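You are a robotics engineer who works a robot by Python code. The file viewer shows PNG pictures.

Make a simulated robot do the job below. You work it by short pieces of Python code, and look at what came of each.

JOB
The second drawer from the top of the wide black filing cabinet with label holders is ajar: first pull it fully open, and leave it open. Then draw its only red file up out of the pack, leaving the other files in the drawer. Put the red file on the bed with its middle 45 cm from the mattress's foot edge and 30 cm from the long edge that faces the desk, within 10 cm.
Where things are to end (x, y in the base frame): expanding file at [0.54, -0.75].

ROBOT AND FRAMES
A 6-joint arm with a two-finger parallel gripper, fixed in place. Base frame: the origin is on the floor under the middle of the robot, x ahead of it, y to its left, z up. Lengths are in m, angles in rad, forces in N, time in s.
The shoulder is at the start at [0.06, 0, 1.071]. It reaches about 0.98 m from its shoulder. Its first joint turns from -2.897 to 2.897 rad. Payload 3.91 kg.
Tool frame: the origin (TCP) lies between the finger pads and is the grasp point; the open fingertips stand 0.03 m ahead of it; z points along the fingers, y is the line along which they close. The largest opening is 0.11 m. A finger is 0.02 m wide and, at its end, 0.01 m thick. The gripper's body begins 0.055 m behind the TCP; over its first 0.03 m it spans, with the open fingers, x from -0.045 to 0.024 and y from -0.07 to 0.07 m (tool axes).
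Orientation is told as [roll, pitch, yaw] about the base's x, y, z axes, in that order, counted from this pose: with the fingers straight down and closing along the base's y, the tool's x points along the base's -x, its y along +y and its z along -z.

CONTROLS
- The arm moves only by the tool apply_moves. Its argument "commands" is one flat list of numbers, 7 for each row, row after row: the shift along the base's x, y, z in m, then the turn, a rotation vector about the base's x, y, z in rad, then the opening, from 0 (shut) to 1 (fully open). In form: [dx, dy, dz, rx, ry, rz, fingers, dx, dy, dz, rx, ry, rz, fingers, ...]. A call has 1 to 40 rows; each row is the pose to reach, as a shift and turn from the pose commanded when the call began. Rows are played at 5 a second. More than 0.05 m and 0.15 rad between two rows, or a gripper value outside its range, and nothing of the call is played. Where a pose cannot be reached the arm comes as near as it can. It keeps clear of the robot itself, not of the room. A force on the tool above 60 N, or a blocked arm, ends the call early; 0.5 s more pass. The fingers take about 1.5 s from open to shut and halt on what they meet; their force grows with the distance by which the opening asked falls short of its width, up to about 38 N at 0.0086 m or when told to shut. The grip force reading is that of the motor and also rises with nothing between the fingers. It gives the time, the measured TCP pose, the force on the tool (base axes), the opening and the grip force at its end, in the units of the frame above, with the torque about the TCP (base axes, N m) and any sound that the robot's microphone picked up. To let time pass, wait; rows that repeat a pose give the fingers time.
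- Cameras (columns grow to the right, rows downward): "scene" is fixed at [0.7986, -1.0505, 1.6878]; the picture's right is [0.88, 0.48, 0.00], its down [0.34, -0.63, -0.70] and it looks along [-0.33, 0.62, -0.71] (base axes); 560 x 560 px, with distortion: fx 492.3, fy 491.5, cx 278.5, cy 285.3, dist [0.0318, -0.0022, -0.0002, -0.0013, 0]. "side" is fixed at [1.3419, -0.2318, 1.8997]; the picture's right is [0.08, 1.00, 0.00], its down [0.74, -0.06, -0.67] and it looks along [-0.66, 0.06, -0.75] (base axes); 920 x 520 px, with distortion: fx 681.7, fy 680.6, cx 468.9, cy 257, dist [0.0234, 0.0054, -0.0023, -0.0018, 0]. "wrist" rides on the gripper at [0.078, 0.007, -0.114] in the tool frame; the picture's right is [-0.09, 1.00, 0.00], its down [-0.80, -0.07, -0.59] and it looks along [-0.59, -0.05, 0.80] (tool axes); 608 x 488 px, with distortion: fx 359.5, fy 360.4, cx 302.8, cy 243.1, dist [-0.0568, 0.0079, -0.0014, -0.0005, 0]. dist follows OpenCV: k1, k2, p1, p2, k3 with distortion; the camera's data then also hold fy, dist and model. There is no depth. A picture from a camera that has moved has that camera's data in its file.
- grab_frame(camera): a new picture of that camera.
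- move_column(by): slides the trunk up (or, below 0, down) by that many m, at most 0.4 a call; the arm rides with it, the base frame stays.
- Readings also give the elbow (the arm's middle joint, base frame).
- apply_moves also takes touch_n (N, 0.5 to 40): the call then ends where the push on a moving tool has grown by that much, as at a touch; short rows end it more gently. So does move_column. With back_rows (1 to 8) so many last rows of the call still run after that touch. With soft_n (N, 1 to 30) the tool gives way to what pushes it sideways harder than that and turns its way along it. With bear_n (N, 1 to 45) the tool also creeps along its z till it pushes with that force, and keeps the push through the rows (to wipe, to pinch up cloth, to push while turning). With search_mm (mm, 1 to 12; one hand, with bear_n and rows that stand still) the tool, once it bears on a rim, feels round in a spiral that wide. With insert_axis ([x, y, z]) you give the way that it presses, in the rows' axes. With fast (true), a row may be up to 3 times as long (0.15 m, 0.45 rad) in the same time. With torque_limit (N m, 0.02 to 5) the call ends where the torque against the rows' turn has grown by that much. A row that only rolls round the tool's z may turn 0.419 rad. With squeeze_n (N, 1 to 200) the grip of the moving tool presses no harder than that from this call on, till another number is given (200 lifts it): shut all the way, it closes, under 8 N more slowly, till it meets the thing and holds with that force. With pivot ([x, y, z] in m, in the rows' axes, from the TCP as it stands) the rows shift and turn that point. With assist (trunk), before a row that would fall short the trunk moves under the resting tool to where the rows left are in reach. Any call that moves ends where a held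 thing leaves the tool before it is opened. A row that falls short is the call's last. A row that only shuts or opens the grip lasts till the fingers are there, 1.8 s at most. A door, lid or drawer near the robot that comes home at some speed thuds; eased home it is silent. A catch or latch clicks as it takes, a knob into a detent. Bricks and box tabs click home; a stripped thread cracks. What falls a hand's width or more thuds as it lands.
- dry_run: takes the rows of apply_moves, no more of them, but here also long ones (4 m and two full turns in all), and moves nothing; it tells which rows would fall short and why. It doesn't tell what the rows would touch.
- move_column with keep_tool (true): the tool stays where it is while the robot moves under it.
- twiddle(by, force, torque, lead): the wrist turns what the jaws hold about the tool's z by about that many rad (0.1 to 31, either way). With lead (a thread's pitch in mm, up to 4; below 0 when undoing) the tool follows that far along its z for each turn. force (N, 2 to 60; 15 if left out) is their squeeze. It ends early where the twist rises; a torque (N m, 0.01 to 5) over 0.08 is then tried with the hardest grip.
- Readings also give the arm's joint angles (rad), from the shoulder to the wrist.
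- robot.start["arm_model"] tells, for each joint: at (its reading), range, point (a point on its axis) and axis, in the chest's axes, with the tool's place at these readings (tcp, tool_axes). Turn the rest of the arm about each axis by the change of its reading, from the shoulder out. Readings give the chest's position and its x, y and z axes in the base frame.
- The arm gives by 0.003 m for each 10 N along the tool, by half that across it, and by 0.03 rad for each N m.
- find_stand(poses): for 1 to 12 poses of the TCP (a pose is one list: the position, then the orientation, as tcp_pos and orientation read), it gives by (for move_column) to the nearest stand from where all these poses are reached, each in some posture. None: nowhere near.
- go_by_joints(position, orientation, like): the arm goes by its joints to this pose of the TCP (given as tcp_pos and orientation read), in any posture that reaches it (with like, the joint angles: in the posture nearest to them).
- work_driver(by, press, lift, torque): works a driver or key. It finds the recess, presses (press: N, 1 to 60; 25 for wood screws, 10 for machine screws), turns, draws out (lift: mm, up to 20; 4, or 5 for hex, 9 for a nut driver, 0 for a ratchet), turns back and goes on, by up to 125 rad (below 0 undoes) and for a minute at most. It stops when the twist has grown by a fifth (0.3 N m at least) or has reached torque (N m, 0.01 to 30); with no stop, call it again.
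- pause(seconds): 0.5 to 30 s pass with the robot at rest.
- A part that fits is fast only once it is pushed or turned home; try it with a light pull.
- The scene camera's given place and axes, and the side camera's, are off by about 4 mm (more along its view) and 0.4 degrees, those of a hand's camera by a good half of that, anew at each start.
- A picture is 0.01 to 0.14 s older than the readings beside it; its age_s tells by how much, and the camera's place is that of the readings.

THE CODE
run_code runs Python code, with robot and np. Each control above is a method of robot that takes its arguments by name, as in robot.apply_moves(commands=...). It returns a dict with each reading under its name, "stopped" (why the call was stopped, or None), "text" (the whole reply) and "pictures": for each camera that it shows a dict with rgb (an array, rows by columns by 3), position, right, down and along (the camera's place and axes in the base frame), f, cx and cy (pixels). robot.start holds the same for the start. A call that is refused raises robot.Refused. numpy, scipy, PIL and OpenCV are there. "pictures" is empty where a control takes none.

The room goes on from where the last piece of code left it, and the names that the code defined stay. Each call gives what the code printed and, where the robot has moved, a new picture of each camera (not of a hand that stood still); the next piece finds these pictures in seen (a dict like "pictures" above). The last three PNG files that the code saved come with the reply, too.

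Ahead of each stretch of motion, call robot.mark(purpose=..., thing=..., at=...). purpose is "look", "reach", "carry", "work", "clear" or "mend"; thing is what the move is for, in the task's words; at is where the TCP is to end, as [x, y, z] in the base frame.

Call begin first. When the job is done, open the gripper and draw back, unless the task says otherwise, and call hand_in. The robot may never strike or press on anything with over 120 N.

Request:
begin()

```text
The code runs in /workdir/runs/start0.
time_s: 0.0
tcp_pos: [0.4502, -0.2334, 1.0464]
orientation: [0.0, 0.0, 0.001]
wrist_force: [0.5, 0.4, -0.2]
torque: [0.02, 0.0, -0.01]
opening: 0.1101
finger_force: 0.1
joint angles: [0.539, 0.272, 0.0, 1.981, 0.0, 0.888, -0.539]
elbow: [0.1858, -0.0765, 1.4466]
trunk travel left (down, up): [-0.496, 0.114]
chest position: [-0.0006, -0.0006, 1.0802]
chest axes: [[1.0, 0.0005, -0.0001], [-0.0005, 1.0, 0.0], [0.0001, 0.0, 1.0]]
at 0 s; pictures: scene, wrist, side
```

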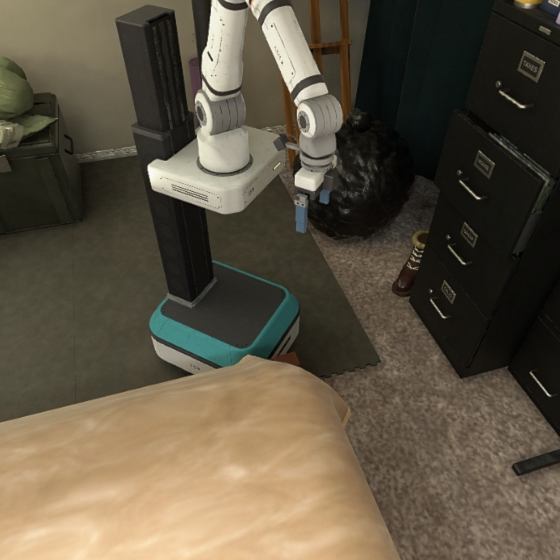

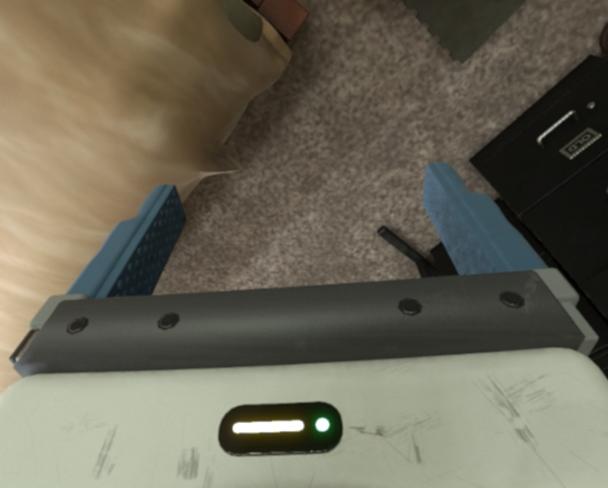

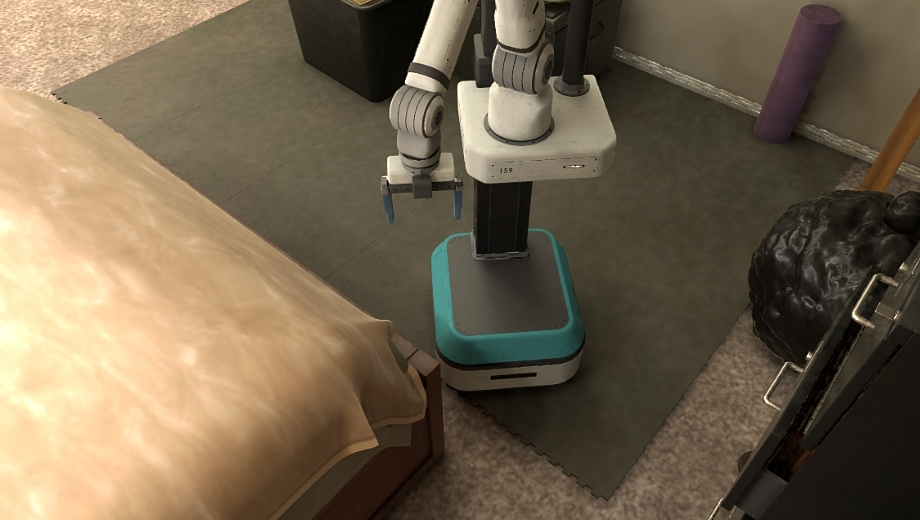

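```python
import cv2, json
from PIL import Image
s=robot.start
print(s.keys())
for k,v in s.items():
    if k not in('pictures','text'): print(k,v)
for c,p in s['pictures'].items():
    print(c,{k:v for k,v in p.items() if k!='rgb'})
def save(p,name,box=None,scale=2,gamma=1.0):
    im=p['rgb'] if isinstance(p,dict) else p
    if box: im=im[box[1]:box[3],box[0]:box[2]]
    im=cv2.resize(im,None,fx=scale,fy=scale,interpolation=cv2.INTER_CUBIC)
    if gamma!=1: im=(255*(im/255.)**gamma).astype(np.uint8)
    Image.fromarray(im).save(name)
P0=s['pictures']
save(P0['scene'],'a.png',(380,0,560,400),4,0.6)
save(P0['side'],'b.png',(680,200,920,520),4,0.6)
save(P0['wrist'],'c.png',None,2,0.6)
```

```text
dict_keys(['stopped', 'text', 'time_s', 'tcp_pos', 'orientation', 'wrist_force', 'torque', 'opening', 'finger_force', 'joint angles', 'elbow', 'trunk travel left (down, up)', 'chest position', 'chest axes', 'pictures', 'arm_model'])
stopped None
time_s 0.0
tcp_pos [0.4502, -0.2334, 1.0464]
orientation [0.0, 0.0, 0.001]
wrist_force [0.5, 0.4, -0.2]
torque [0.02, 0.0, -0.01]
opening 0.1101
finger_force 0.1
joint angles [0.539, 0.272, 0.0, 1.981, 0.0, 0.888, -0.539]
elbow [0.1858, -0.0765, 1.4466]
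trunk travel left (down, up) [-0.496, 0.114]
chest position [-0.0006, -0.0006, 1.0802]
chest axes [[1.0, 0.0005, -0.0001], [-0.0005, 1.0, 0.0], [0.0001, 0.0, 1.0]]
arm_model {'at': [0.53913, 0.27192, 0.0, 1.98095, 0.0, 0.88872, -0.53948], 'range': [[-2.86234, 2.86234], [-1.46608, 2.05949], [0.0, 0.0], [0.03491, 2.56563], [-2.86234, 2.86234], [-2.00713, 2.00713], [-3.00197, 3.00197]], 'point': [[0.0599, 0.0, -0.1688], [0.0599, 0.0, -0.0088], [0.0875, -0.0165, 0.1068], [0.1833, -0.0738, 0.3663], [0.2826, -0.1333, 0.321], [0.4502, -0.2335, 0.1624], [0.4503, -0.2335, 0.0924]], 'axis': [[0.0001, 0.0, -1.0], [0.5134, 0.8582, 0.0], [0.0, 0.0, 0.0], [0.5134, 0.8582, 0.0], [0.6662, -0.3985, -0.6304], [0.5133, 0.8582, 0.0], [0.0, 0.0, -1.0]], 'slides': [False, False, False, False, False, False, False], 'tcp': [0.4503, -0.2335, -0.0426], 'tool_axes': [[-1.0, -0.0004, 0.0], [-0.0004, 1.0, 0.0], [0.0, 0.0, -1.0]]}
scene {'position': array([ 0.7986, -1.0505,  1.6878]), 'right': array([0.8798, 0.4754, 0.    ]), 'down': array([ 0.3389, -0.6272, -0.7013]), 'along': array([-0.3334,  0.617 , -0.7129]), 'f': 492.3, 'cx': 278.5, 'cy': 285.3, 'fy': 491.5, 'dist': array([ 0.0318, -0.0022, -0.0002, -0.0013,  0.    ]), 'model': 'radial', 'age_s': 0.111}
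wrist {'position': array([ 0.3733, -0.226 ,  1.1608]), 'right': array([ 8.600e-02,  9.963e-01, -2.000e-04]), 'down': array([ 0.801 , -0.069 ,  0.5946]), 'along': array([ 0.5924, -0.0514, -0.804 ]), 'f': 359.5, 'cx': 302.8, 'cy': 243.1, 'fy': 360.4, 'dist': array([-0.0568,  0.0079, -0.0014, -0.0005,  0.    ]), 'model': 'radial', 'age_s': 0.099}
side {'position': array([ 1.3419, -0.2318,  1.8997]), 'right': array([0.0834, 0.9965, 0.    ]), 'down': array([ 0.7427, -0.0621, -0.6667]), 'along': array([-0.6644,  0.0556, -0.7453]), 'f': 681.7, 'cx': 468.9, 'cy': 257.0, 'fy': 680.6, 'dist': array([ 0.0234,  0.0054, -0.0023, -0.0018,  0.    ]), 'model': 'radial', 'age_s': 0.112}
at 0 s; pictures: a.png, b.png, c.png
```

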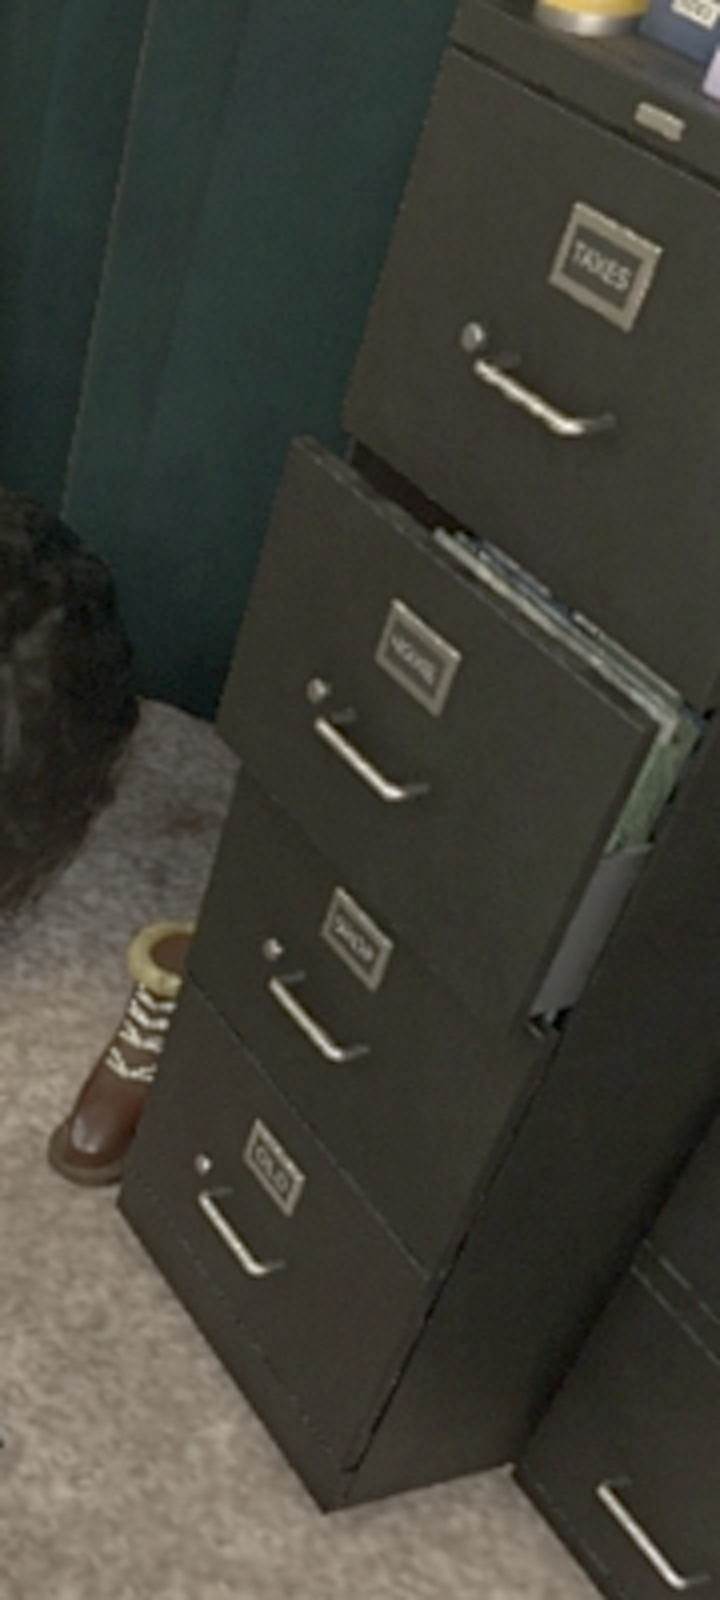

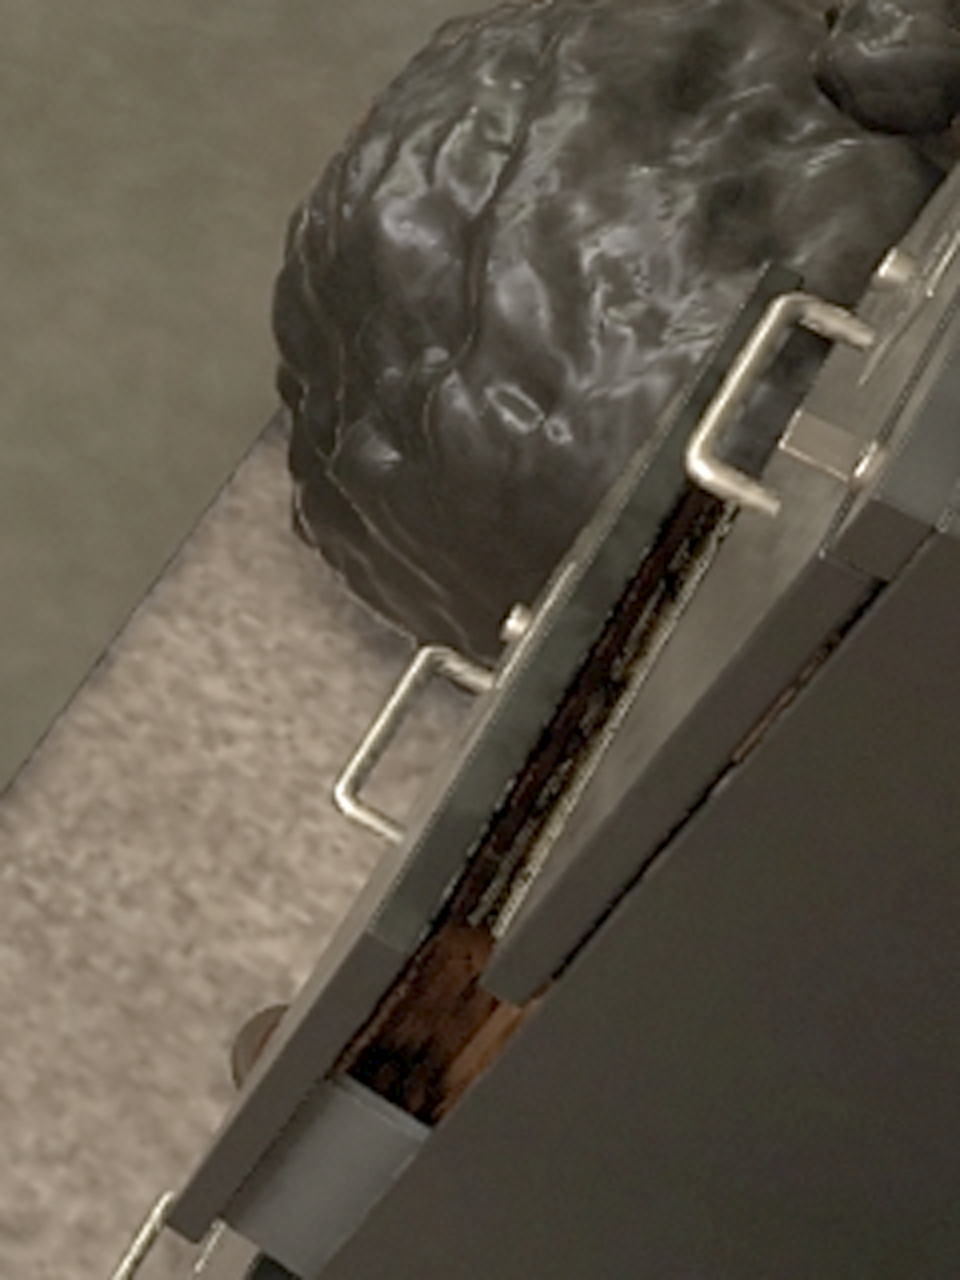

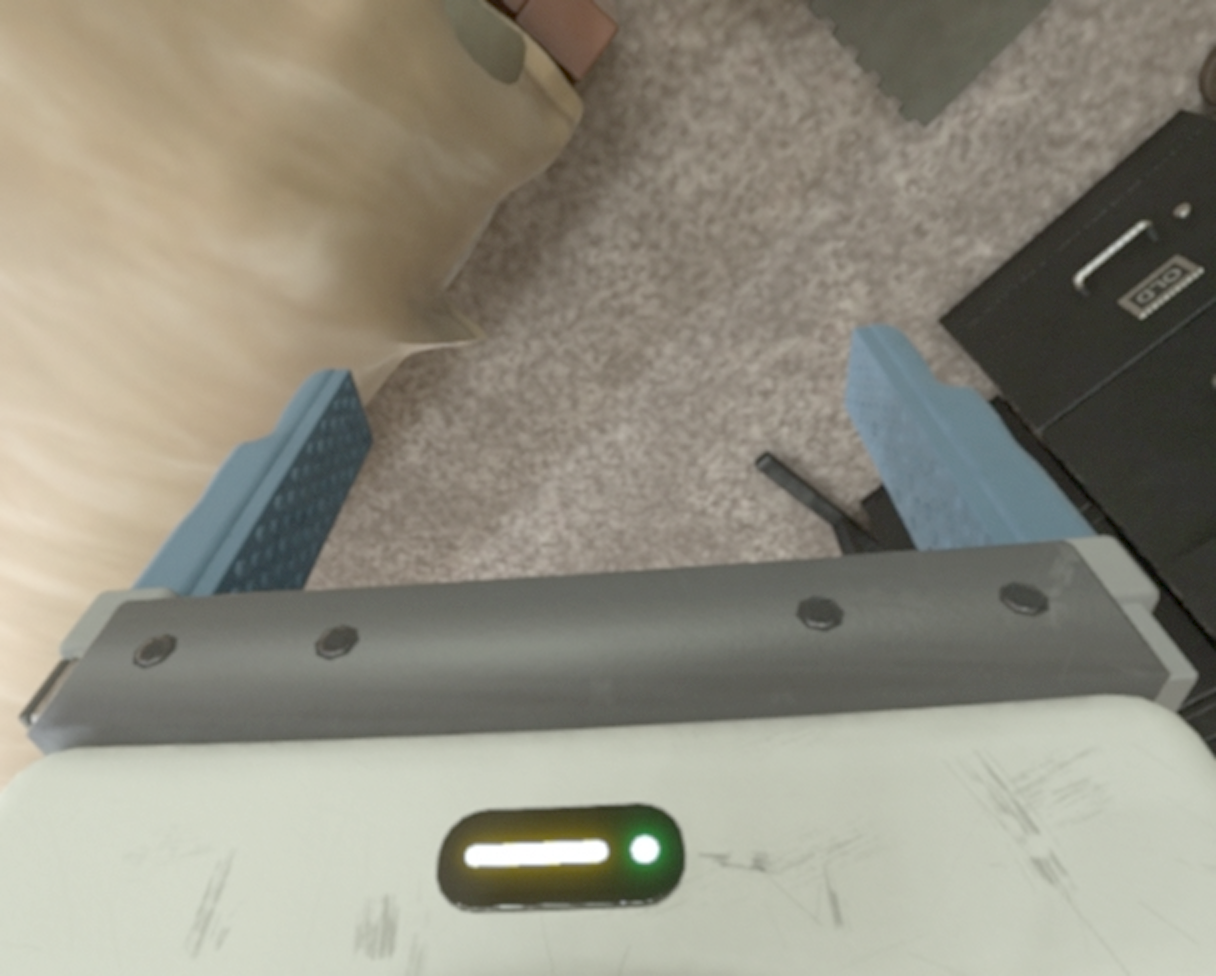

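```python
np.set_printoptions(precision=4,suppress=True,linewidth=150)
def KK(p): return np.array([[p['f'],0,p['cx']],[0,p['fy'],p['cy']],[0,0,1.]])
def ray(p,u,v):
    x=cv2.undistortPoints(np.array([[[u,v]]],float),KK(p),np.array(p['dist'],float))[0,0]
    d=x[0]*np.array(p['right'])+x[1]*np.array(p['down'])+np.array(p['along'])
    return np.array(p['position'],float),d/np.linalg.norm(d)
def proj(p,X):
    X=np.atleast_2d(X)-p['position']
    C=np.stack([X@p['right'],X@p['down'],X@p['along']],1)
    return cv2.projectPoints(C,np.zeros(3),np.zeros(3),KK(p),np.array(p['dist'],float))[0][:,0]
def tri(*rs):
    A=np.zeros((3,3));b=np.zeros(3)
    for o,d in rs:
        M=np.eye(3)-np.outer(d,d);A+=M;b+=M@o
    X=np.linalg.solve(A,b)
    return X,np.array([np.linalg.norm(np.cross(X-o,d)) for o,d in rs])
def onz(r,z): o,d=r; return o+d*(z-o[2])/d[2]
def onplane(r,p0,n): o,d=r; return o+d*((p0-o)@n)/(d@n)
def cr(u,v,box,sc): return box[0]+(u+.5)/sc-.5, box[1]+(v+.5)/sc-.5
A=lambda u,v: ray(P0['scene'],*cr(u,v,(380,0),4))
B=lambda u,v: ray(P0['side'],*cr(u,v,(680,200),4))
C=lambda u,v: ray(P0['wrist'],*cr(u,v,(0,0),2))
print('h2 far',tri(A(318,720),B(432,655)))
print('h2 near',tri(A(394,796),B(342,797)))
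print('h2 near root',tri(A(426,788),B(402,834)))
print('h1 far',tri(A(479,366),B(785,302)))
print('h1 near',tri(A(568,429),B(695,462)))
print('btn2',tri(A(317,689),B(512,624)))
print('btn1',tri(A(471,337),B(888,268)))
print('front top far',tri(A(296,438),B(767,262)))
print('front top near',tri(A(641,728),B(370,931)))
print('front bot near',tri(A(515,1032),B(166,1222)))
print('floor near',onz(A(326,1511),0),onz(C(941,320),0),tri(A(326,1511),C(941,320)))
print('floor far',onz(A(118,1208),0),onz(C(1182,110),0),tri(A(118,1208),C(1182,110)))
print('h4',tri(A(203,1195),C(1146,224)),tri(A(259,1271),C(1078,279)))
```

```text
h2 far (array([0.6639, 0.4465, 0.7744]), array([0.0029, 0.0029]))
h2 near (array([0.74  , 0.3718, 0.7751]), array([0.0004, 0.0004]))
h2 near root (array([0.7603, 0.3922, 0.7756]), array([0.0006, 0.0006]))
h1 far (array([0.6925, 0.4733, 1.0655]), array([0.0002, 0.0002]))
h1 near (array([0.7653, 0.4028, 1.0646]), array([0., 0.]))
btn2 (array([0.6512, 0.491 , 0.7756]), array([0.0022, 0.0022]))
btn1 (array([0.6773, 0.524 , 1.0638]), array([0.0002, 0.0002]))
front top far (array([0.5665, 0.587 , 0.9353]), array([0., 0.]))
front top near (array([0.8792, 0.2778, 0.9327]), array([0.0024, 0.0024]))
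front bot near (array([0.886 , 0.2699, 0.6669]), array([0.0025, 0.0025]))
floor near [0.9086 0.3011 0.    ] [0.9212 0.3105 0.    ] (array([0.9116, 0.3003, 0.0096]), array([0.0064, 0.0064]))
floor far [0.5946 0.6052 0.    ] [0.6055 0.6223 0.    ] (array([0.599 , 0.6084, 0.007 ]), array([0.0083, 0.0083]))
h4 (array([0.6942, 0.4525, 0.2236]), array([0.0065, 0.0065])) (array([0.7708, 0.3918, 0.2088]), array([0.0059, 0.0059]))
at 0 s; pictures: none, as the robot has not moved
```

```python
save(P0['scene'],'a.png',(100,0,380,280),4,0.8)
save(P0['side'],'b.png',(360,0,640,280),4,0.8)
save(P0['side'],'c.png',(720,340,840,440),9,0.7)
```

```text
at 0 s; pictures: a.png, b.png, c.png
```

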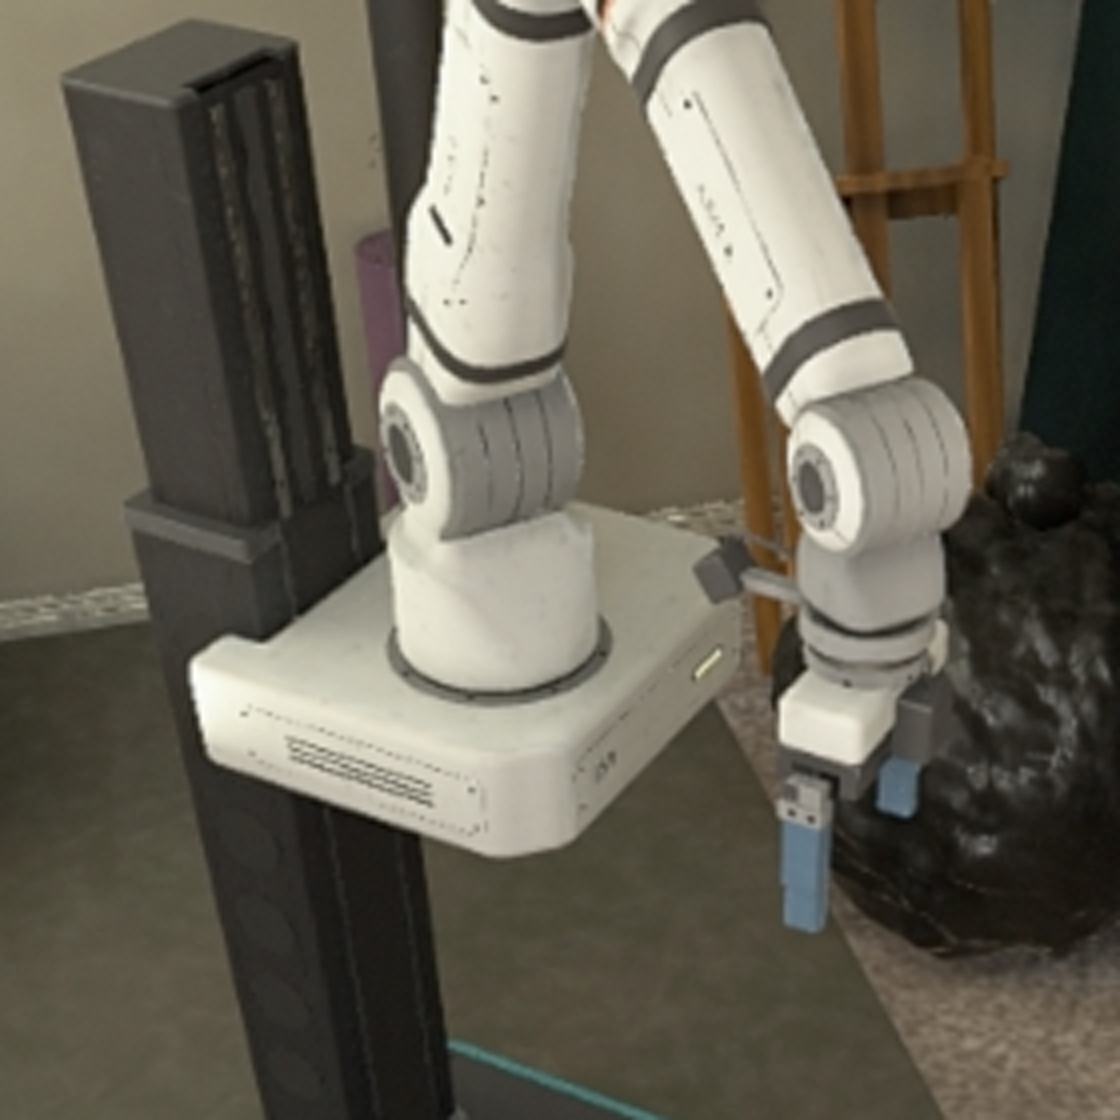

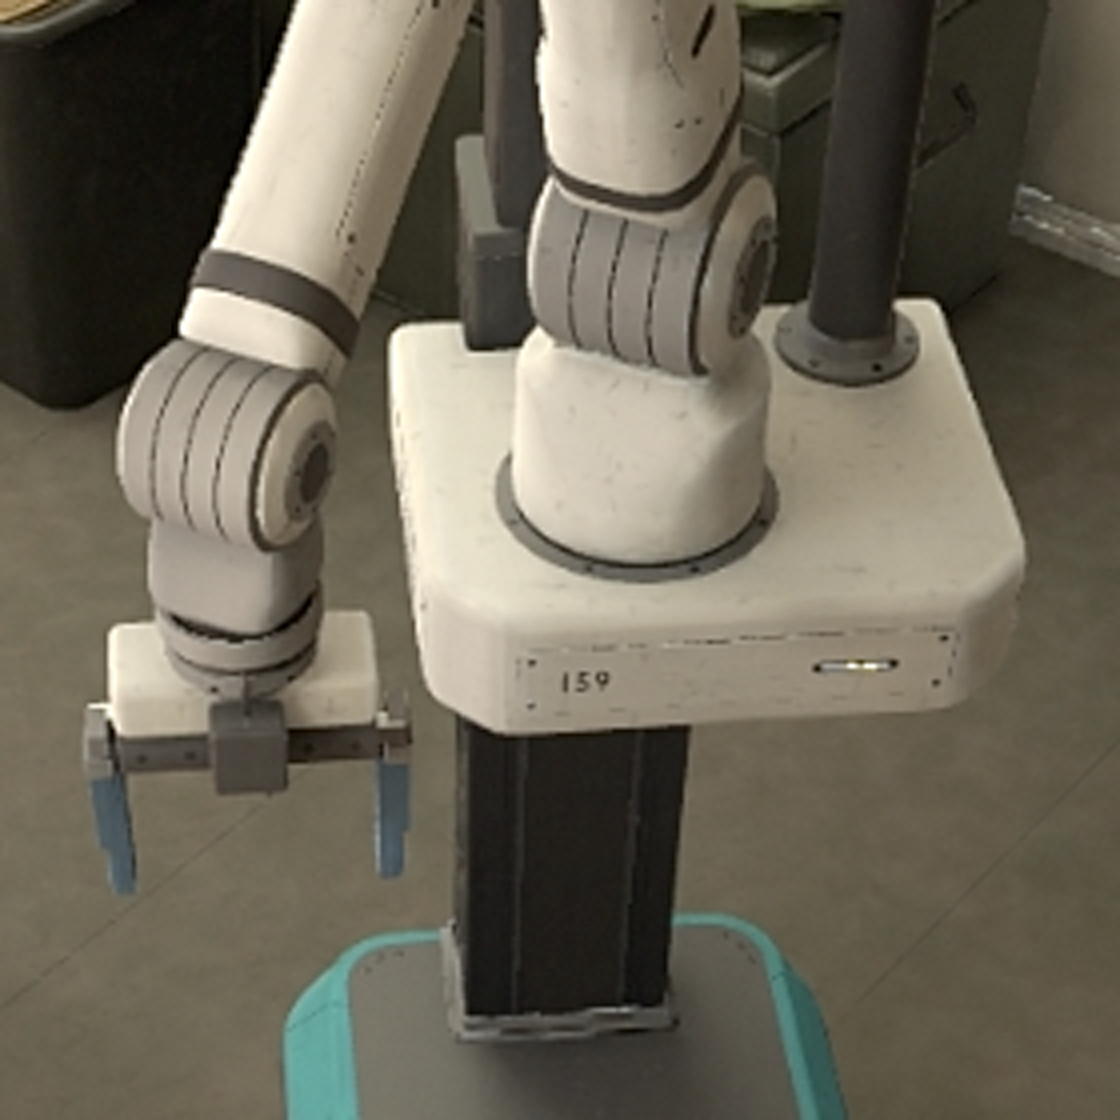

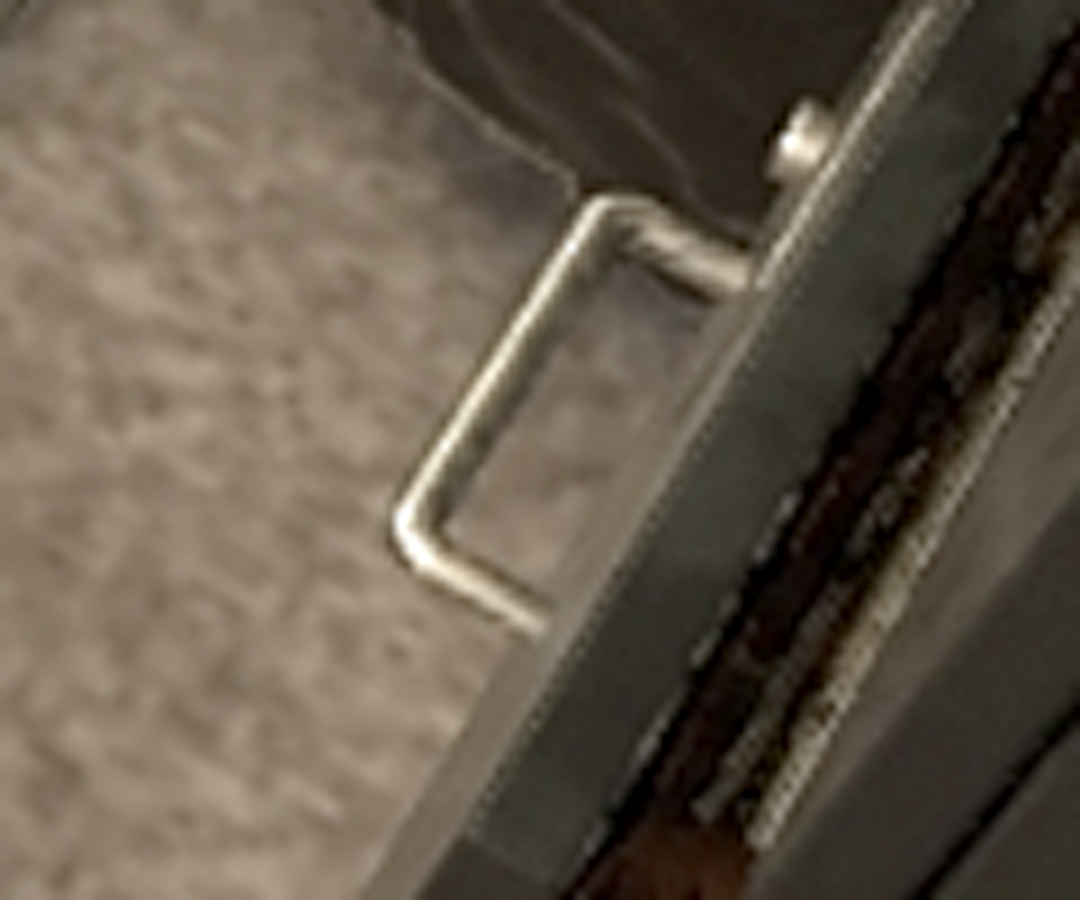

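```python
from scipy.spatial.transform import Rotation as Ro, Slerp
from scipy.optimize import least_squares
A2=lambda u,v: ray(P0['scene'],*cr(u,v,(100,0),4))
B2=lambda u,v: ray(P0['side'],*cr(u,v,(360,0),4))
print('plat 159',tri(A2(604,768),B2(585,682)))
print('plat led',tri(A2(707,664),B2(855,665)))
print('plat bot',tri(A2(572,842),B2(505,735)))
print('plat left',onz(B2(1022,545),0.9),'right',onz(B2(415,590),0.9))
print('finger tip',tri(A2(806,927),B2(123,889)),tri(A2(897,812),B2(391,873)))
print('mast',onz(B2(848,340),0.915))
am=s['arm_model']; q0=np.array(am['at']); rng=np.array(am['range']); PT=np.array(am['point']); AX=np.array(am['axis'])
def fk(q,dz=0):
    R=np.eye(3); t=np.array([-0.0006,-0.0006,1.0802+dz]); pts=[]
    for i in range(7):
        pts.append(R@PT[i]+t)
        if i==2: continue
        Ri=Ro.from_rotvec(AX[i]/np.linalg.norm(AX[i])*(q[i]-q0[i])).as_matrix()
        t=t+R@(PT[i]-Ri@PT[i]); R=R@Ri
    return R@np.array(am['tcp'])+t, R@np.array(am['tool_axes']).T, np.array(pts)
print(fk(q0)[0])
R0=np.diag([-1.,1,-1])
def ori(R): return Ro.from_matrix(R@R0.T).as_euler('xyz')
def rot(o): return Ro.from_euler('xyz',o).as_matrix()@R0
idx=[0,1,3,4,5,6]
def ik(p,R,qi,dz=0):
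    def f(x):
        q=np.zeros(7);q[idx]=x
        a,b,_=fk(q,dz); return np.r_[a-p,0.3*Ro.from_matrix(b@R.T).as_rotvec()]
    r=least_squares(f,np.clip(np.array(qi)[idx],rng[idx,0]+1e-4,rng[idx,1]-1e-4),bounds=(rng[idx,0],rng[idx,1]))
    q=np.zeros(7);q[idx]=r.x;return q,np.linalg.norm(r.fun)
ang=np.radians(45.5)
n=np.array([np.cos(ang),np.sin(ang),0]); t=np.array([n[1],-n[0],0]); up=np.array([0,0,1.])
H=np.array([0.702,0.409,0.775])
print('H n,t',H@n,H@t)
for X in ([0.5665,0.587,0.9353],[0.8792,0.2778,0.9327],[0.886,0.2699,0.6669],[0.9086,0.3011,0],[0.5946,0.6052,0],[0.6925,0.4733,1.0655],[0.7653,0.4028,1.0646]): print(np.array(X)@n,np.array(X)@t)
def Rh(pitch,yaw,sg):
    z=n*np.cos(pitch)-up*np.sin(pitch); x=sg*t; y=np.cross(z,x)
    R=np.stack([x,y,z],1)
    ax=n*np.sin(pitch)+up*np.cos(pitch)
    return Ro.from_rotvec(ax*yaw).as_matrix()@R
for dz in (0.11,0,-0.2,-0.35):
  for pitch,yaw in ((30,0),(45,0),(30,30)):
    q=q0.copy(); print('dz',dz,pitch,yaw)
    for d in (0,0.3,0.4,0.5):
        q,e=ik(H-n*d,Rh(np.radians(pitch),np.radians(yaw),1),q,dz)
        print('  ',d,q.round(2),round(e,3),fk(q,dz)[2][5])
```

```text
plat 159 (array([ 0.1663, -0.0487,  0.8702]), array([0.0006, 0.0006]))
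plat led (array([0.1651, 0.1075, 0.8701]), array([0.001, 0.001]))
plat bot (array([ 0.165 , -0.0937,  0.833 ]), array([0.0002, 0.0002]))
plat left [0.1009 0.2148 0.9   ] right [ 0.112  -0.1415  0.9   ]
finger tip (array([ 0.4501, -0.301 ,  1.0123]), array([0.0021, 0.0021])) (array([ 0.4472, -0.178 ,  1.0089]), array([0.0015, 0.0015]))
mast [-0.0904  0.1457  0.915 ]
[ 0.4497 -0.2341  1.0376]
H n,t 0.7837577372425556 0.21402992620759648
0.8157431118793701 -0.00737735869816857
0.8143803999474606 0.4323772012738578
0.8135119043963814 0.44276448751607517
0.8516058677831685 0.4370155786208042
0.848419820380802 -9.156968719337728e-05
0.822961103112321 0.16218558124615134
0.8237031408879801 0.2635243170777152
dz 0.11 30 0
   0 [-0.5   1.44  0.    1.27 -0.43 -0.64 -1.37] 0.0 [0.5776 0.2823 0.8774]
   0.3 [-0.22  1.33  0.    2.14 -0.51 -1.33 -1.75] 0.0 [0.3673 0.0683 0.8774]
   0.4 [ 0.01  1.4   0.    2.3  -0.68 -1.46 -1.96] 0.0 [ 0.2972 -0.003   0.8774]
   0.5 [ 0.41  1.48  0.    2.39 -0.96 -1.4  -2.26] 0.0 [ 0.2271 -0.0743  0.8774]
dz 0.11 45 0
   0 [-0.51  1.38  0.    1.22 -0.72 -0.3  -1.07] 0.0 [0.6004 0.3055 0.9199]
   0.3 [-0.27  1.2   0.    2.16 -0.44 -0.98 -1.7 ] 0.0 [0.3901 0.0916 0.9199]
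   0.4 [-0.08  1.26  0.    2.34 -0.53 -1.16 -1.89] 0.0 [0.32   0.0202 0.9199]
   0.5 [ 0.26  1.35  0.    2.47 -0.71 -1.23 -2.18] 0.0 [ 0.2499 -0.0511  0.9199]
dz 0.11 30 30
   0 [-0.36  1.58  0.    0.92 -1.42 -0.89 -0.58] 0.0 [0.6674 0.2275 0.8637]
   0.3 [-0.04  1.34  0.    1.9  -1.3  -1.15 -1.4 ] 0.0 [0.4571 0.0135 0.8637]
   0.4 [ 0.17  1.36  0.    2.07 -1.42 -1.15 -1.6 ] 0.0 [ 0.387  -0.0579  0.8637]
   0.5 [ 0.46  1.38  0.    2.16 -1.63 -1.05 -1.74] 0.0 [ 0.3169 -0.1292  0.8637]
dz 0 30 0
   0 [-0.5   1.18  0.    1.47 -0.47 -0.59 -1.33] 0.0 [0.5776 0.2823 0.8774]
   0.3 [-0.22  1.03  0.    2.34 -0.52 -1.24 -1.7 ] 0.0 [0.3673 0.0683 0.8774]
   0.4 [ 0.01  1.09  0.    2.52 -0.69 -1.4  -1.91] 0.0 [ 0.2972 -0.003   0.8774]
   0.5 [ 0.44  1.2   0.    2.57 -1.04 -1.33 -2.16] 0.022 [ 0.2418 -0.0857  0.8593]
dz 0 45 0
   0 [-0.51  1.14  0.    1.39 -0.9  -0.25 -0.89] 0.0 [0.6004 0.3055 0.9199]
   0.3 [-0.27  0.9   0.    2.33 -0.49 -0.86 -1.62] 0.0 [0.3901 0.0916 0.9199]
   0.4 [-0.08  0.92  0.    2.54 -0.57 -1.04 -1.81] 0.0 [0.32   0.0202 0.9199]
   0.5 [ 0.29  1.02  0.    2.57 -0.87 -1.04 -1.99] 0.039 [ 0.284  -0.0688  0.8971]
dz 0 30 30
   0 [-0.36  1.31  0.    1.18 -1.42 -0.89 -0.57] 0.0 [0.6674 0.2275 0.8637]
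   0.3 [-0.04  1.06  0.    2.1  -1.34 -1.13 -1.31] 0.0 [0.4571 0.0135 0.8637]
   0.4 [ 0.17  1.06  0.    2.28 -1.46 -1.14 -1.51] 0.0 [ 0.387  -0.0579  0.8637]
   0.5 [ 0.46  1.08  0.    2.39 -1.68 -1.06 -1.65] 0.0 [ 0.3169 -0.1292  0.8637]
dz -0.2 30 0
   0 [-0.5   0.8   0.    1.6  -0.75 -0.38 -1.01] 0.0 [0.5776 0.2823 0.8775]
   0.3 [-0.22  0.39  0.    2.5  -0.68 -0.84 -1.39] 0.0 [0.3673 0.0683 0.8774]
   0.4 [ 0.04  0.34  0.    2.57 -1.06 -0.88 -1.28] 0.047 [ 0.3512 -0.0118  0.8856]
   0.5 [ 0.44  0.34  0.    2.57 -1.58 -1.   -1.19] 0.091 [ 0.3233 -0.1256  0.8863]
dz -0.2 45 0
   0 [-0.52  0.79  0.    1.46 -2.11 -0.23  0.35] 0.0 [0.6005 0.3056 0.92  ]
   0.3 [-0.27  0.31  0.    2.41 -0.92 -0.46 -1.09] 0.0 [0.3902 0.0915 0.9199]
   0.4 [-0.07  0.19  0.    2.57 -1.19 -0.54 -1.01] 0.022 [0.3456 0.0206 0.9276]
   0.5 [ 0.27  0.14  0.    2.57 -1.77 -0.69 -0.75] 0.074 [ 0.3326 -0.0753  0.9441]
dz -0.2 30 30
   0 [-0.36  0.94  0.    1.35 -1.6  -0.88 -0.29] 0.0 [0.6674 0.2275 0.8638]
   0.3 [-0.04  0.53  0.    2.26 -1.53 -1.08 -0.9 ] 0.0 [0.4571 0.0135 0.8637]
   0.4 [ 0.17  0.45  0.    2.45 -1.67 -1.13 -1.03] 0.0 [ 0.387  -0.0578  0.8637]
   0.5 [ 0.46  0.41  0.    2.57 -1.92 -1.17 -1.12] 0.004 [ 0.3211 -0.1309  0.8634]
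dz -0.35 30 0
   0 [-0.5   0.59  0.    1.52 -1.6  -0.25 -0.12] 0.0 [0.5776 0.2823 0.8775]
   0.3 [-0.22 -0.01  0.    2.4  -1.19 -0.53 -0.75] 0.0 [0.3674 0.0683 0.8775]
   0.4 [ 0.01 -0.2   0.    2.57 -1.46 -0.68 -0.63] 0.007 [ 0.3036 -0.0034  0.8822]
   0.5 [ 0.4  -0.31  0.    2.57 -1.89 -1.   -0.46] 0.043 [ 0.2648 -0.0887  0.91  ]
dz -0.35 45 0
   0 [-0.51  0.62  0.    1.33  0.45  0.46 -2.18] 0.0 [0.6003 0.3056 0.9199]
   0.3 [-0.28 -0.02  0.    2.26  1.08  0.4  -3.  ] 0.003 [0.3906 0.0935 0.9227]
   0.4 [-0.12 -0.24  0.    2.44  0.98  0.52 -3.  ] 0.015 [0.3205 0.03   0.9322]
   0.5 [ 0.12 -0.47  0.    2.57  0.85  0.73 -3.  ] 0.032 [ 0.2495 -0.0242  0.9425]
dz -0.35 30 30
   0 [-0.36  0.76  0.    1.21  1.26  0.93 -3.  ] 0.013 [0.6748 0.2325 0.8738]
   0.3 [-0.13  0.12  0.    2.02  1.09  1.02 -3.  ] 0.097 [0.4735 0.0536 0.9455]
   0.4 [ 0.01 -0.1   0.    2.23  1.02  1.1  -3.  ] 0.115 [ 0.3917 -0.0031  0.9601]
   0.5 [ 0.19 -0.31  0.    2.38  0.94  1.23 -3.  ] 0.135 [ 0.3123 -0.0495  0.9702]
at 0 s; pictures: none, as the robot has not moved
```

```python
from scipy.interpolate import CubicSpline, PchipInterpolator
am['tcp']=[0.4503,-0.2335,-0.0338]
st={'p':np.array(s['tcp_pos']),'R':rot(s['orientation']),'g':1.0,'q':np.array(s['joint angles'])}
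def upd(r):
    st['p']=np.array(r['tcp_pos']);st['R']=rot(r['orientation']);st['q']=np.array(r['joint angles']);st['r']=r
def rows_of(poses):
    out=[]
    for p,R,g in poses: out+=list(p-st['p'])+list(Ro.from_matrix(R@st['R'].T).as_rotvec())+[float(np.clip(g,0,1))]
    return [float(x) for x in out]
def path(wps,v=0.04,w=0.12,ease=True,start=None):
    W=[start or (st['p'],st['R'],st['g'])]+list(wps)
    c=[0]
    for a,b in zip(W,W[1:]):
        c.append(c[-1]+max(np.linalg.norm(a[0]-b[0])/v,Ro.from_matrix(a[1]@b[1].T).magnitude()/w,1e-3))
    c=np.array(c)
    ps=PchipInterpolator(c,np.array([x[0] for x in W])); sl=Slerp(c,Ro.from_matrix([x[1] for x in W]))
    N=max(1,int(np.ceil(c[-1])))
    while True:
        k=np.arange(N)+.5
        wt=np.minimum(1,np.minimum(k,N-k)/2.0) if ease else np.ones(N)
        u=np.clip(np.cumsum(wt)/wt.sum()*c[-1],0,c[-1]); uu=np.r_[0,u]
        P=ps(uu);Rr=sl(uu)
        if np.linalg.norm(np.diff(P,axis=0),axis=1).max()<=min(v*1.15,0.049) and (Rr[1:]*Rr[:-1].inv()).magnitude().max()<=min(w*1.1,0.14): break
        N+=1
    return [(P[i+1],Rr[i+1].as_matrix(),np.interp(u[i],c,[x[2] for x in W])) for i in range(N)]
def go(poses,**kw):
    r=robot.apply_moves(commands=rows_of(poses),**kw); upd(r); st['g']=poses[-1][2]; print(r['text']); return r
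def dry(poses):
    r=robot.dry_run(commands=rows_of(poses)); print(r['text']); return r
RH=Rh(np.radians(28),np.radians(22),1); zH=RH[:,2]
G=H-zH*0.014
pre=G-zH*0.07
pp=path([(pre-zH*0.06,RH,0.45),(pre,RH,0.36)]); print(len(pp))
dry(pp+[(G,RH,0.3)]+[(G-n*d,RH,0) for d in (0.1,0.2,0.3,0.35,0.4,0.45,0.5,0.55)])
q=st['q']
for p,R,g in pp+[(G-n*d,RH,0) for d in (0,0.1,0.2,0.3,0.35,0.4,0.45,0.5,0.55)]:
    q,e=ik(p,R,q); print(p,q.round(2),round(e,3),fk(q)[2][5])
```

```text
24
would fall short: row 12, 13, 14, 15, 16, 17, 18, 19, 20, 21, 22, 23, 24, 25, 26, 27, 28, 29, 30, 31, 32, 33 (row 12: joint 6 at its end (1 is at the shoulder); short by 0.011 m and 0.052 rad; another posture of the arm reaches the last pose; with assist the robot looks for a place from which the rows are in reach)
[ 0.452  -0.2297  1.0459] [ 0.53  0.27  0.    1.99  0.01  0.87 -0.57] 0.0 [ 0.4484 -0.2295  1.242 ]
[ 0.4575 -0.2182  1.0439] [ 0.51  0.25  0.    2.03  0.05  0.81 -0.66] 0.0 [ 0.4434 -0.2179  1.2396]
[ 0.4651 -0.2015  1.0403] [ 0.49  0.23  0.    2.07  0.11  0.72 -0.79] 0.0 [ 0.4373 -0.2025  1.2345]
[ 0.4731 -0.1835  1.0356] [ 0.46  0.21  0.    2.11  0.19  0.64 -0.93] 0.0 [ 0.4319 -0.1872  1.2274]
[ 0.4815 -0.1643  1.0299] [ 0.44  0.21  0.    2.16  0.29  0.56 -1.11] 0.0 [ 0.4274 -0.1721  1.2184]
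[ 0.4902 -0.1438  1.0233] [ 0.41  0.21  0.    2.19  0.43  0.49 -1.31] 0.0 [ 0.4241 -0.1572  1.2075]
[ 0.4992 -0.1222  1.0157] [ 0.37  0.22  0.    2.23  0.62  0.43 -1.57] 0.0 [ 0.4221 -0.1424  1.195 ]
[ 0.5086 -0.0994  1.0074] [ 0.34  0.23  0.    2.26  0.86  0.38 -1.88] 0.0 [ 0.4215 -0.1276  1.1809]
[ 0.5182 -0.0757  0.9982] [ 0.3   0.26  0.    2.28  1.14  0.37 -2.24] 0.0 [ 0.4227 -0.1129  1.1655]
[ 0.5281 -0.0509  0.9883] [ 0.26  0.29  0.    2.29  1.42  0.38 -2.59] 0.0 [ 0.4256 -0.0981  1.1488]
[ 0.5383 -0.0253  0.9777] [ 0.22  0.34  0.    2.3   1.66  0.42 -2.9 ] 0.0 [ 0.4304 -0.0831  1.1311]
[0.5487 0.0012 0.9665] [ 0.18  0.38  0.    2.27  1.69  0.47 -3.  ] 0.012 [ 0.4451 -0.0695  1.1214]
[0.5593 0.0285 0.9547] [ 0.13  0.42  0.    2.21  1.63  0.5  -3.  ] 0.031 [ 0.4669 -0.0546  1.1163]
[0.5701 0.0565 0.9424] [ 0.08  0.47  0.    2.15  1.57  0.53 -3.  ] 0.049 [ 0.4907 -0.0366  1.11  ]
[0.5812 0.0852 0.9297] [ 0.03  0.52  0.    2.07  1.51  0.56 -3.  ] 0.067 [ 0.516  -0.0157  1.1024]
[0.5924 0.1144 0.9165] [-0.02  0.58  0.    1.99  1.45  0.58 -3.  ] 0.084 [0.5424 0.0081 1.0932]
[0.6037 0.1442 0.903 ] [-0.07  0.65  0.    1.9   1.39  0.61 -3.  ] 0.099 [0.5693 0.0347 1.0824]
[0.6153 0.1745 0.8892] [-0.12  0.72  0.    1.79  1.34  0.63 -3.  ] 0.113 [0.5965 0.0637 1.0699]
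[0.6269 0.2052 0.8752] [-0.17  0.8   0.    1.67  1.28  0.66 -3.  ] 0.125 [0.6237 0.0948 1.0555]
[0.6387 0.2363 0.8609] [-0.21  0.89  0.    1.54  1.21  0.7  -3.  ] 0.136 [0.6509 0.1275 1.0391]
[0.6505 0.2677 0.8466] [-0.26  0.99  0.    1.38  1.16  0.75 -3.  ] 0.144 [0.679  0.161  1.0201]
[0.6627 0.3001 0.8314] [-0.29  1.1   0.    1.21  1.13  0.79 -3.  ] 0.145 [0.7023 0.1935 0.9959]
[0.6728 0.3284 0.8165] [-0.32  1.19  0.    1.1   1.16  0.78 -3.  ] 0.136 [0.7124 0.2191 0.9709]
[0.6762 0.3379 0.8116] [-0.33  1.22  0.    1.05  1.16  0.78 -3.  ] 0.133 [0.7158 0.2274 0.962 ]
[0.6977 0.3971 0.7811] [-0.38  1.5   0.    0.64  1.22  0.83 -3.  ] 0.107 [0.7396 0.2732 0.8921]
[0.6276 0.3258 0.7811] [-0.36  1.16  0.    1.22  1.15  0.71 -3.  ] 0.163 [0.6794 0.2336 0.951 ]
[0.5575 0.2545 0.7811] [-0.32  0.96  0.    1.58  1.08  0.65 -3.  ] 0.205 [0.6209 0.1844 0.9881]
[0.4874 0.1832 0.7811] [-0.26  0.78  0.    1.86  1.    0.6  -3.  ] 0.242 [0.5607 0.1311 1.0209]
[0.4524 0.1475 0.7811] [-0.22  0.7   0.    1.99  0.95  0.57 -3.  ] 0.259 [0.5293 0.1031 1.0368]
[0.4173 0.1118 0.7811] [-0.17  0.61  0.    2.12  0.9   0.55 -3.  ] 0.274 [0.4964 0.0744 1.0528]
[0.3823 0.0762 0.7811] [-0.11  0.52  0.    2.24  0.84  0.54 -3.  ] 0.289 [0.4617 0.0453 1.0689]
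[0.3473 0.0405 0.7811] [-0.05  0.43  0.    2.36  0.78  0.52 -3.  ] 0.302 [0.4244 0.0168 1.0849]
[0.3122 0.0049 0.7811] [ 0.03  0.33  0.    2.47  0.71  0.51 -3.  ] 0.315 [ 0.3843 -0.0097  1.1001]
at 0 s; pictures: scene, wrist, side
```

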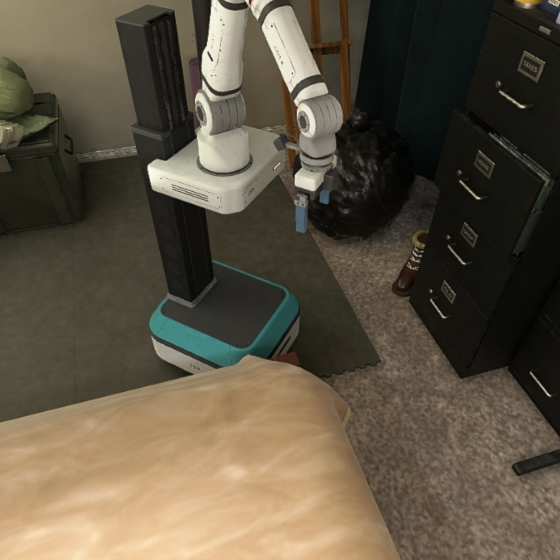

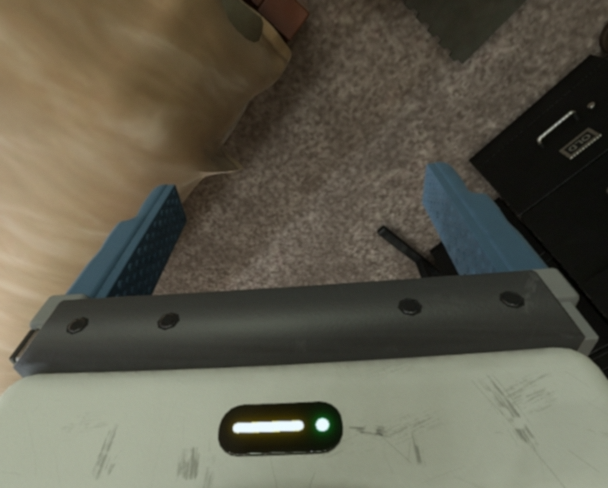

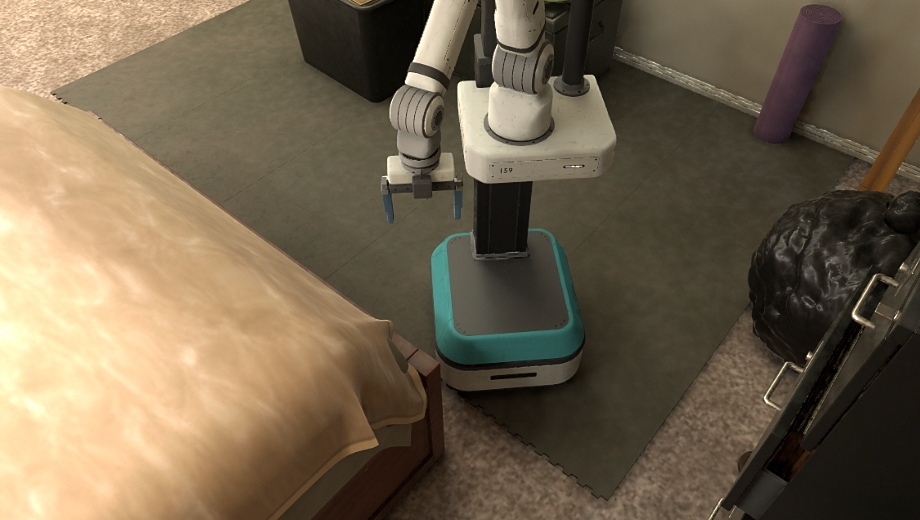

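```python
RH=Rh(np.radians(28),np.radians(22),-1); zH=RH[:,2]
G=H-zH*0.014
pre=G-zH*0.07
pp=path([(pre-zH*0.06,RH,0.45),(pre,RH,0.36)]); print(len(pp))
dry(pp+[(G,RH,0.3)]+[(G-n*d,RH,0) for d in (0.1,0.2,0.3,0.35,0.4,0.45,0.5,0.55)])
q=st['q']
for p,R,g in pp+[(G-n*d,RH,0) for d in (0,0.1,0.2,0.3,0.35,0.4,0.45,0.5,0.55)]:
    q,e=ik(p,R,q); print(p,q.round(2),round(e,3),fk(q)[2][5])
```

```text
17
every row is in reach
[ 0.4544 -0.2236  1.0434] [ 0.52  0.28  0.    1.98  0.02  0.89 -0.53] 0.0 [ 0.454  -0.2277  1.2396]
[ 0.4669 -0.1944  1.0342] [ 0.48  0.3   0.    1.99  0.1   0.89 -0.51] 0.0 [ 0.4653 -0.2106  1.2297]
[ 0.4833 -0.1555  1.0213] [ 0.42  0.32  0.    1.99  0.21  0.88 -0.48] 0.0 [ 0.4796 -0.1877  1.2148]
[ 0.4995 -0.1168  1.0079] [ 0.36  0.36  0.    2.    0.32  0.87 -0.47] 0.0 [ 0.4931 -0.1648  1.198 ]
[ 0.5153 -0.0782  0.9939] [ 0.31  0.4   0.    2.    0.44  0.85 -0.47] 0.0 [ 0.5059 -0.1415  1.1793]
[ 0.531  -0.0398  0.9793] [ 0.25  0.44  0.    2.    0.58  0.83 -0.49] 0.0 [ 0.5179 -0.1178  1.1588]
[ 0.5464 -0.0015  0.9643] [ 0.2   0.49  0.    1.99  0.72  0.81 -0.53] 0.0 [ 0.5291 -0.0936  1.1367]
[0.5616 0.0366 0.9488] [ 0.14  0.55  0.    1.98  0.88  0.79 -0.57] 0.0 [ 0.5397 -0.0687  1.1129]
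[0.5766 0.0747 0.9329] [ 0.09  0.61  0.    1.96  1.04  0.78 -0.63] 0.0 [ 0.5498 -0.043   1.0876]
[0.5914 0.1126 0.9166] [ 0.03  0.67  0.    1.93  1.21  0.79 -0.7 ] 0.0 [ 0.5592 -0.0164  1.0609]
[0.606  0.1504 0.9001] [-0.02  0.74  0.    1.9   1.37  0.8  -0.77] 0.0 [0.5682 0.0112 1.033 ]
[0.6204 0.1882 0.8832] [-0.08  0.82  0.    1.85  1.53  0.83 -0.83] 0.0 [0.5767 0.0398 1.0039]
[0.6348 0.2258 0.8661] [-0.13  0.9   0.    1.8   1.68  0.86 -0.87] 0.0 [0.5849 0.0697 0.9739]
[0.6489 0.2634 0.8487] [-0.19  0.98  0.    1.73  1.82  0.9  -0.91] 0.0 [0.5928 0.1008 0.943 ]
[0.6629 0.3008 0.831 ] [-0.24  1.06  0.    1.64  1.91  0.92 -0.91] 0.0 [0.6027 0.1348 0.9164]
[0.6729 0.3286 0.8165] [-0.29  1.11  0.    1.56  1.94  0.89 -0.88] 0.0 [0.6127 0.1626 0.9019]
[0.6762 0.3379 0.8116] [-0.3   1.13  0.    1.53  1.94  0.88 -0.87] 0.0 [0.616  0.1719 0.897 ]
[0.6977 0.3971 0.7811] [-0.38  1.26  0.    1.32  1.96  0.81 -0.79] 0.0 [0.6375 0.2311 0.8665]
[0.6276 0.3258 0.7811] [-0.31  1.14  0.    1.68  2.06  0.94 -1.06] 0.0 [0.5674 0.1598 0.8666]
[0.5575 0.2545 0.7811] [-0.2   1.07  0.    1.96  2.07  1.07 -1.27] 0.0 [0.4973 0.0885 0.8666]
[0.4874 0.1832 0.7811] [-0.05  1.05  0.    2.19  2.01  1.16 -1.47] 0.0 [0.4272 0.0171 0.8666]
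[0.4524 0.1475 0.7811] [ 0.05  1.05  0.    2.28  1.94  1.18 -1.57] 0.0 [ 0.3922 -0.0185  0.8666]
[0.4173 0.1118 0.7811] [ 0.18  1.06  0.    2.36  1.86  1.18 -1.67] 0.0 [ 0.3572 -0.0542  0.8666]
[0.3823 0.0762 0.7811] [ 0.33  1.08  0.    2.42  1.76  1.16 -1.76] 0.0 [ 0.3221 -0.0898  0.8666]
[0.3473 0.0405 0.7811] [ 0.5   1.1   0.    2.46  1.62  1.1  -1.83] 0.0 [ 0.2871 -0.1255  0.8666]
[0.3122 0.0049 0.7811] [ 0.69  1.1   0.    2.48  1.46  1.02 -1.86] 0.0 [ 0.2521 -0.1612  0.8666]
at 0 s; pictures: scene, wrist, side
```

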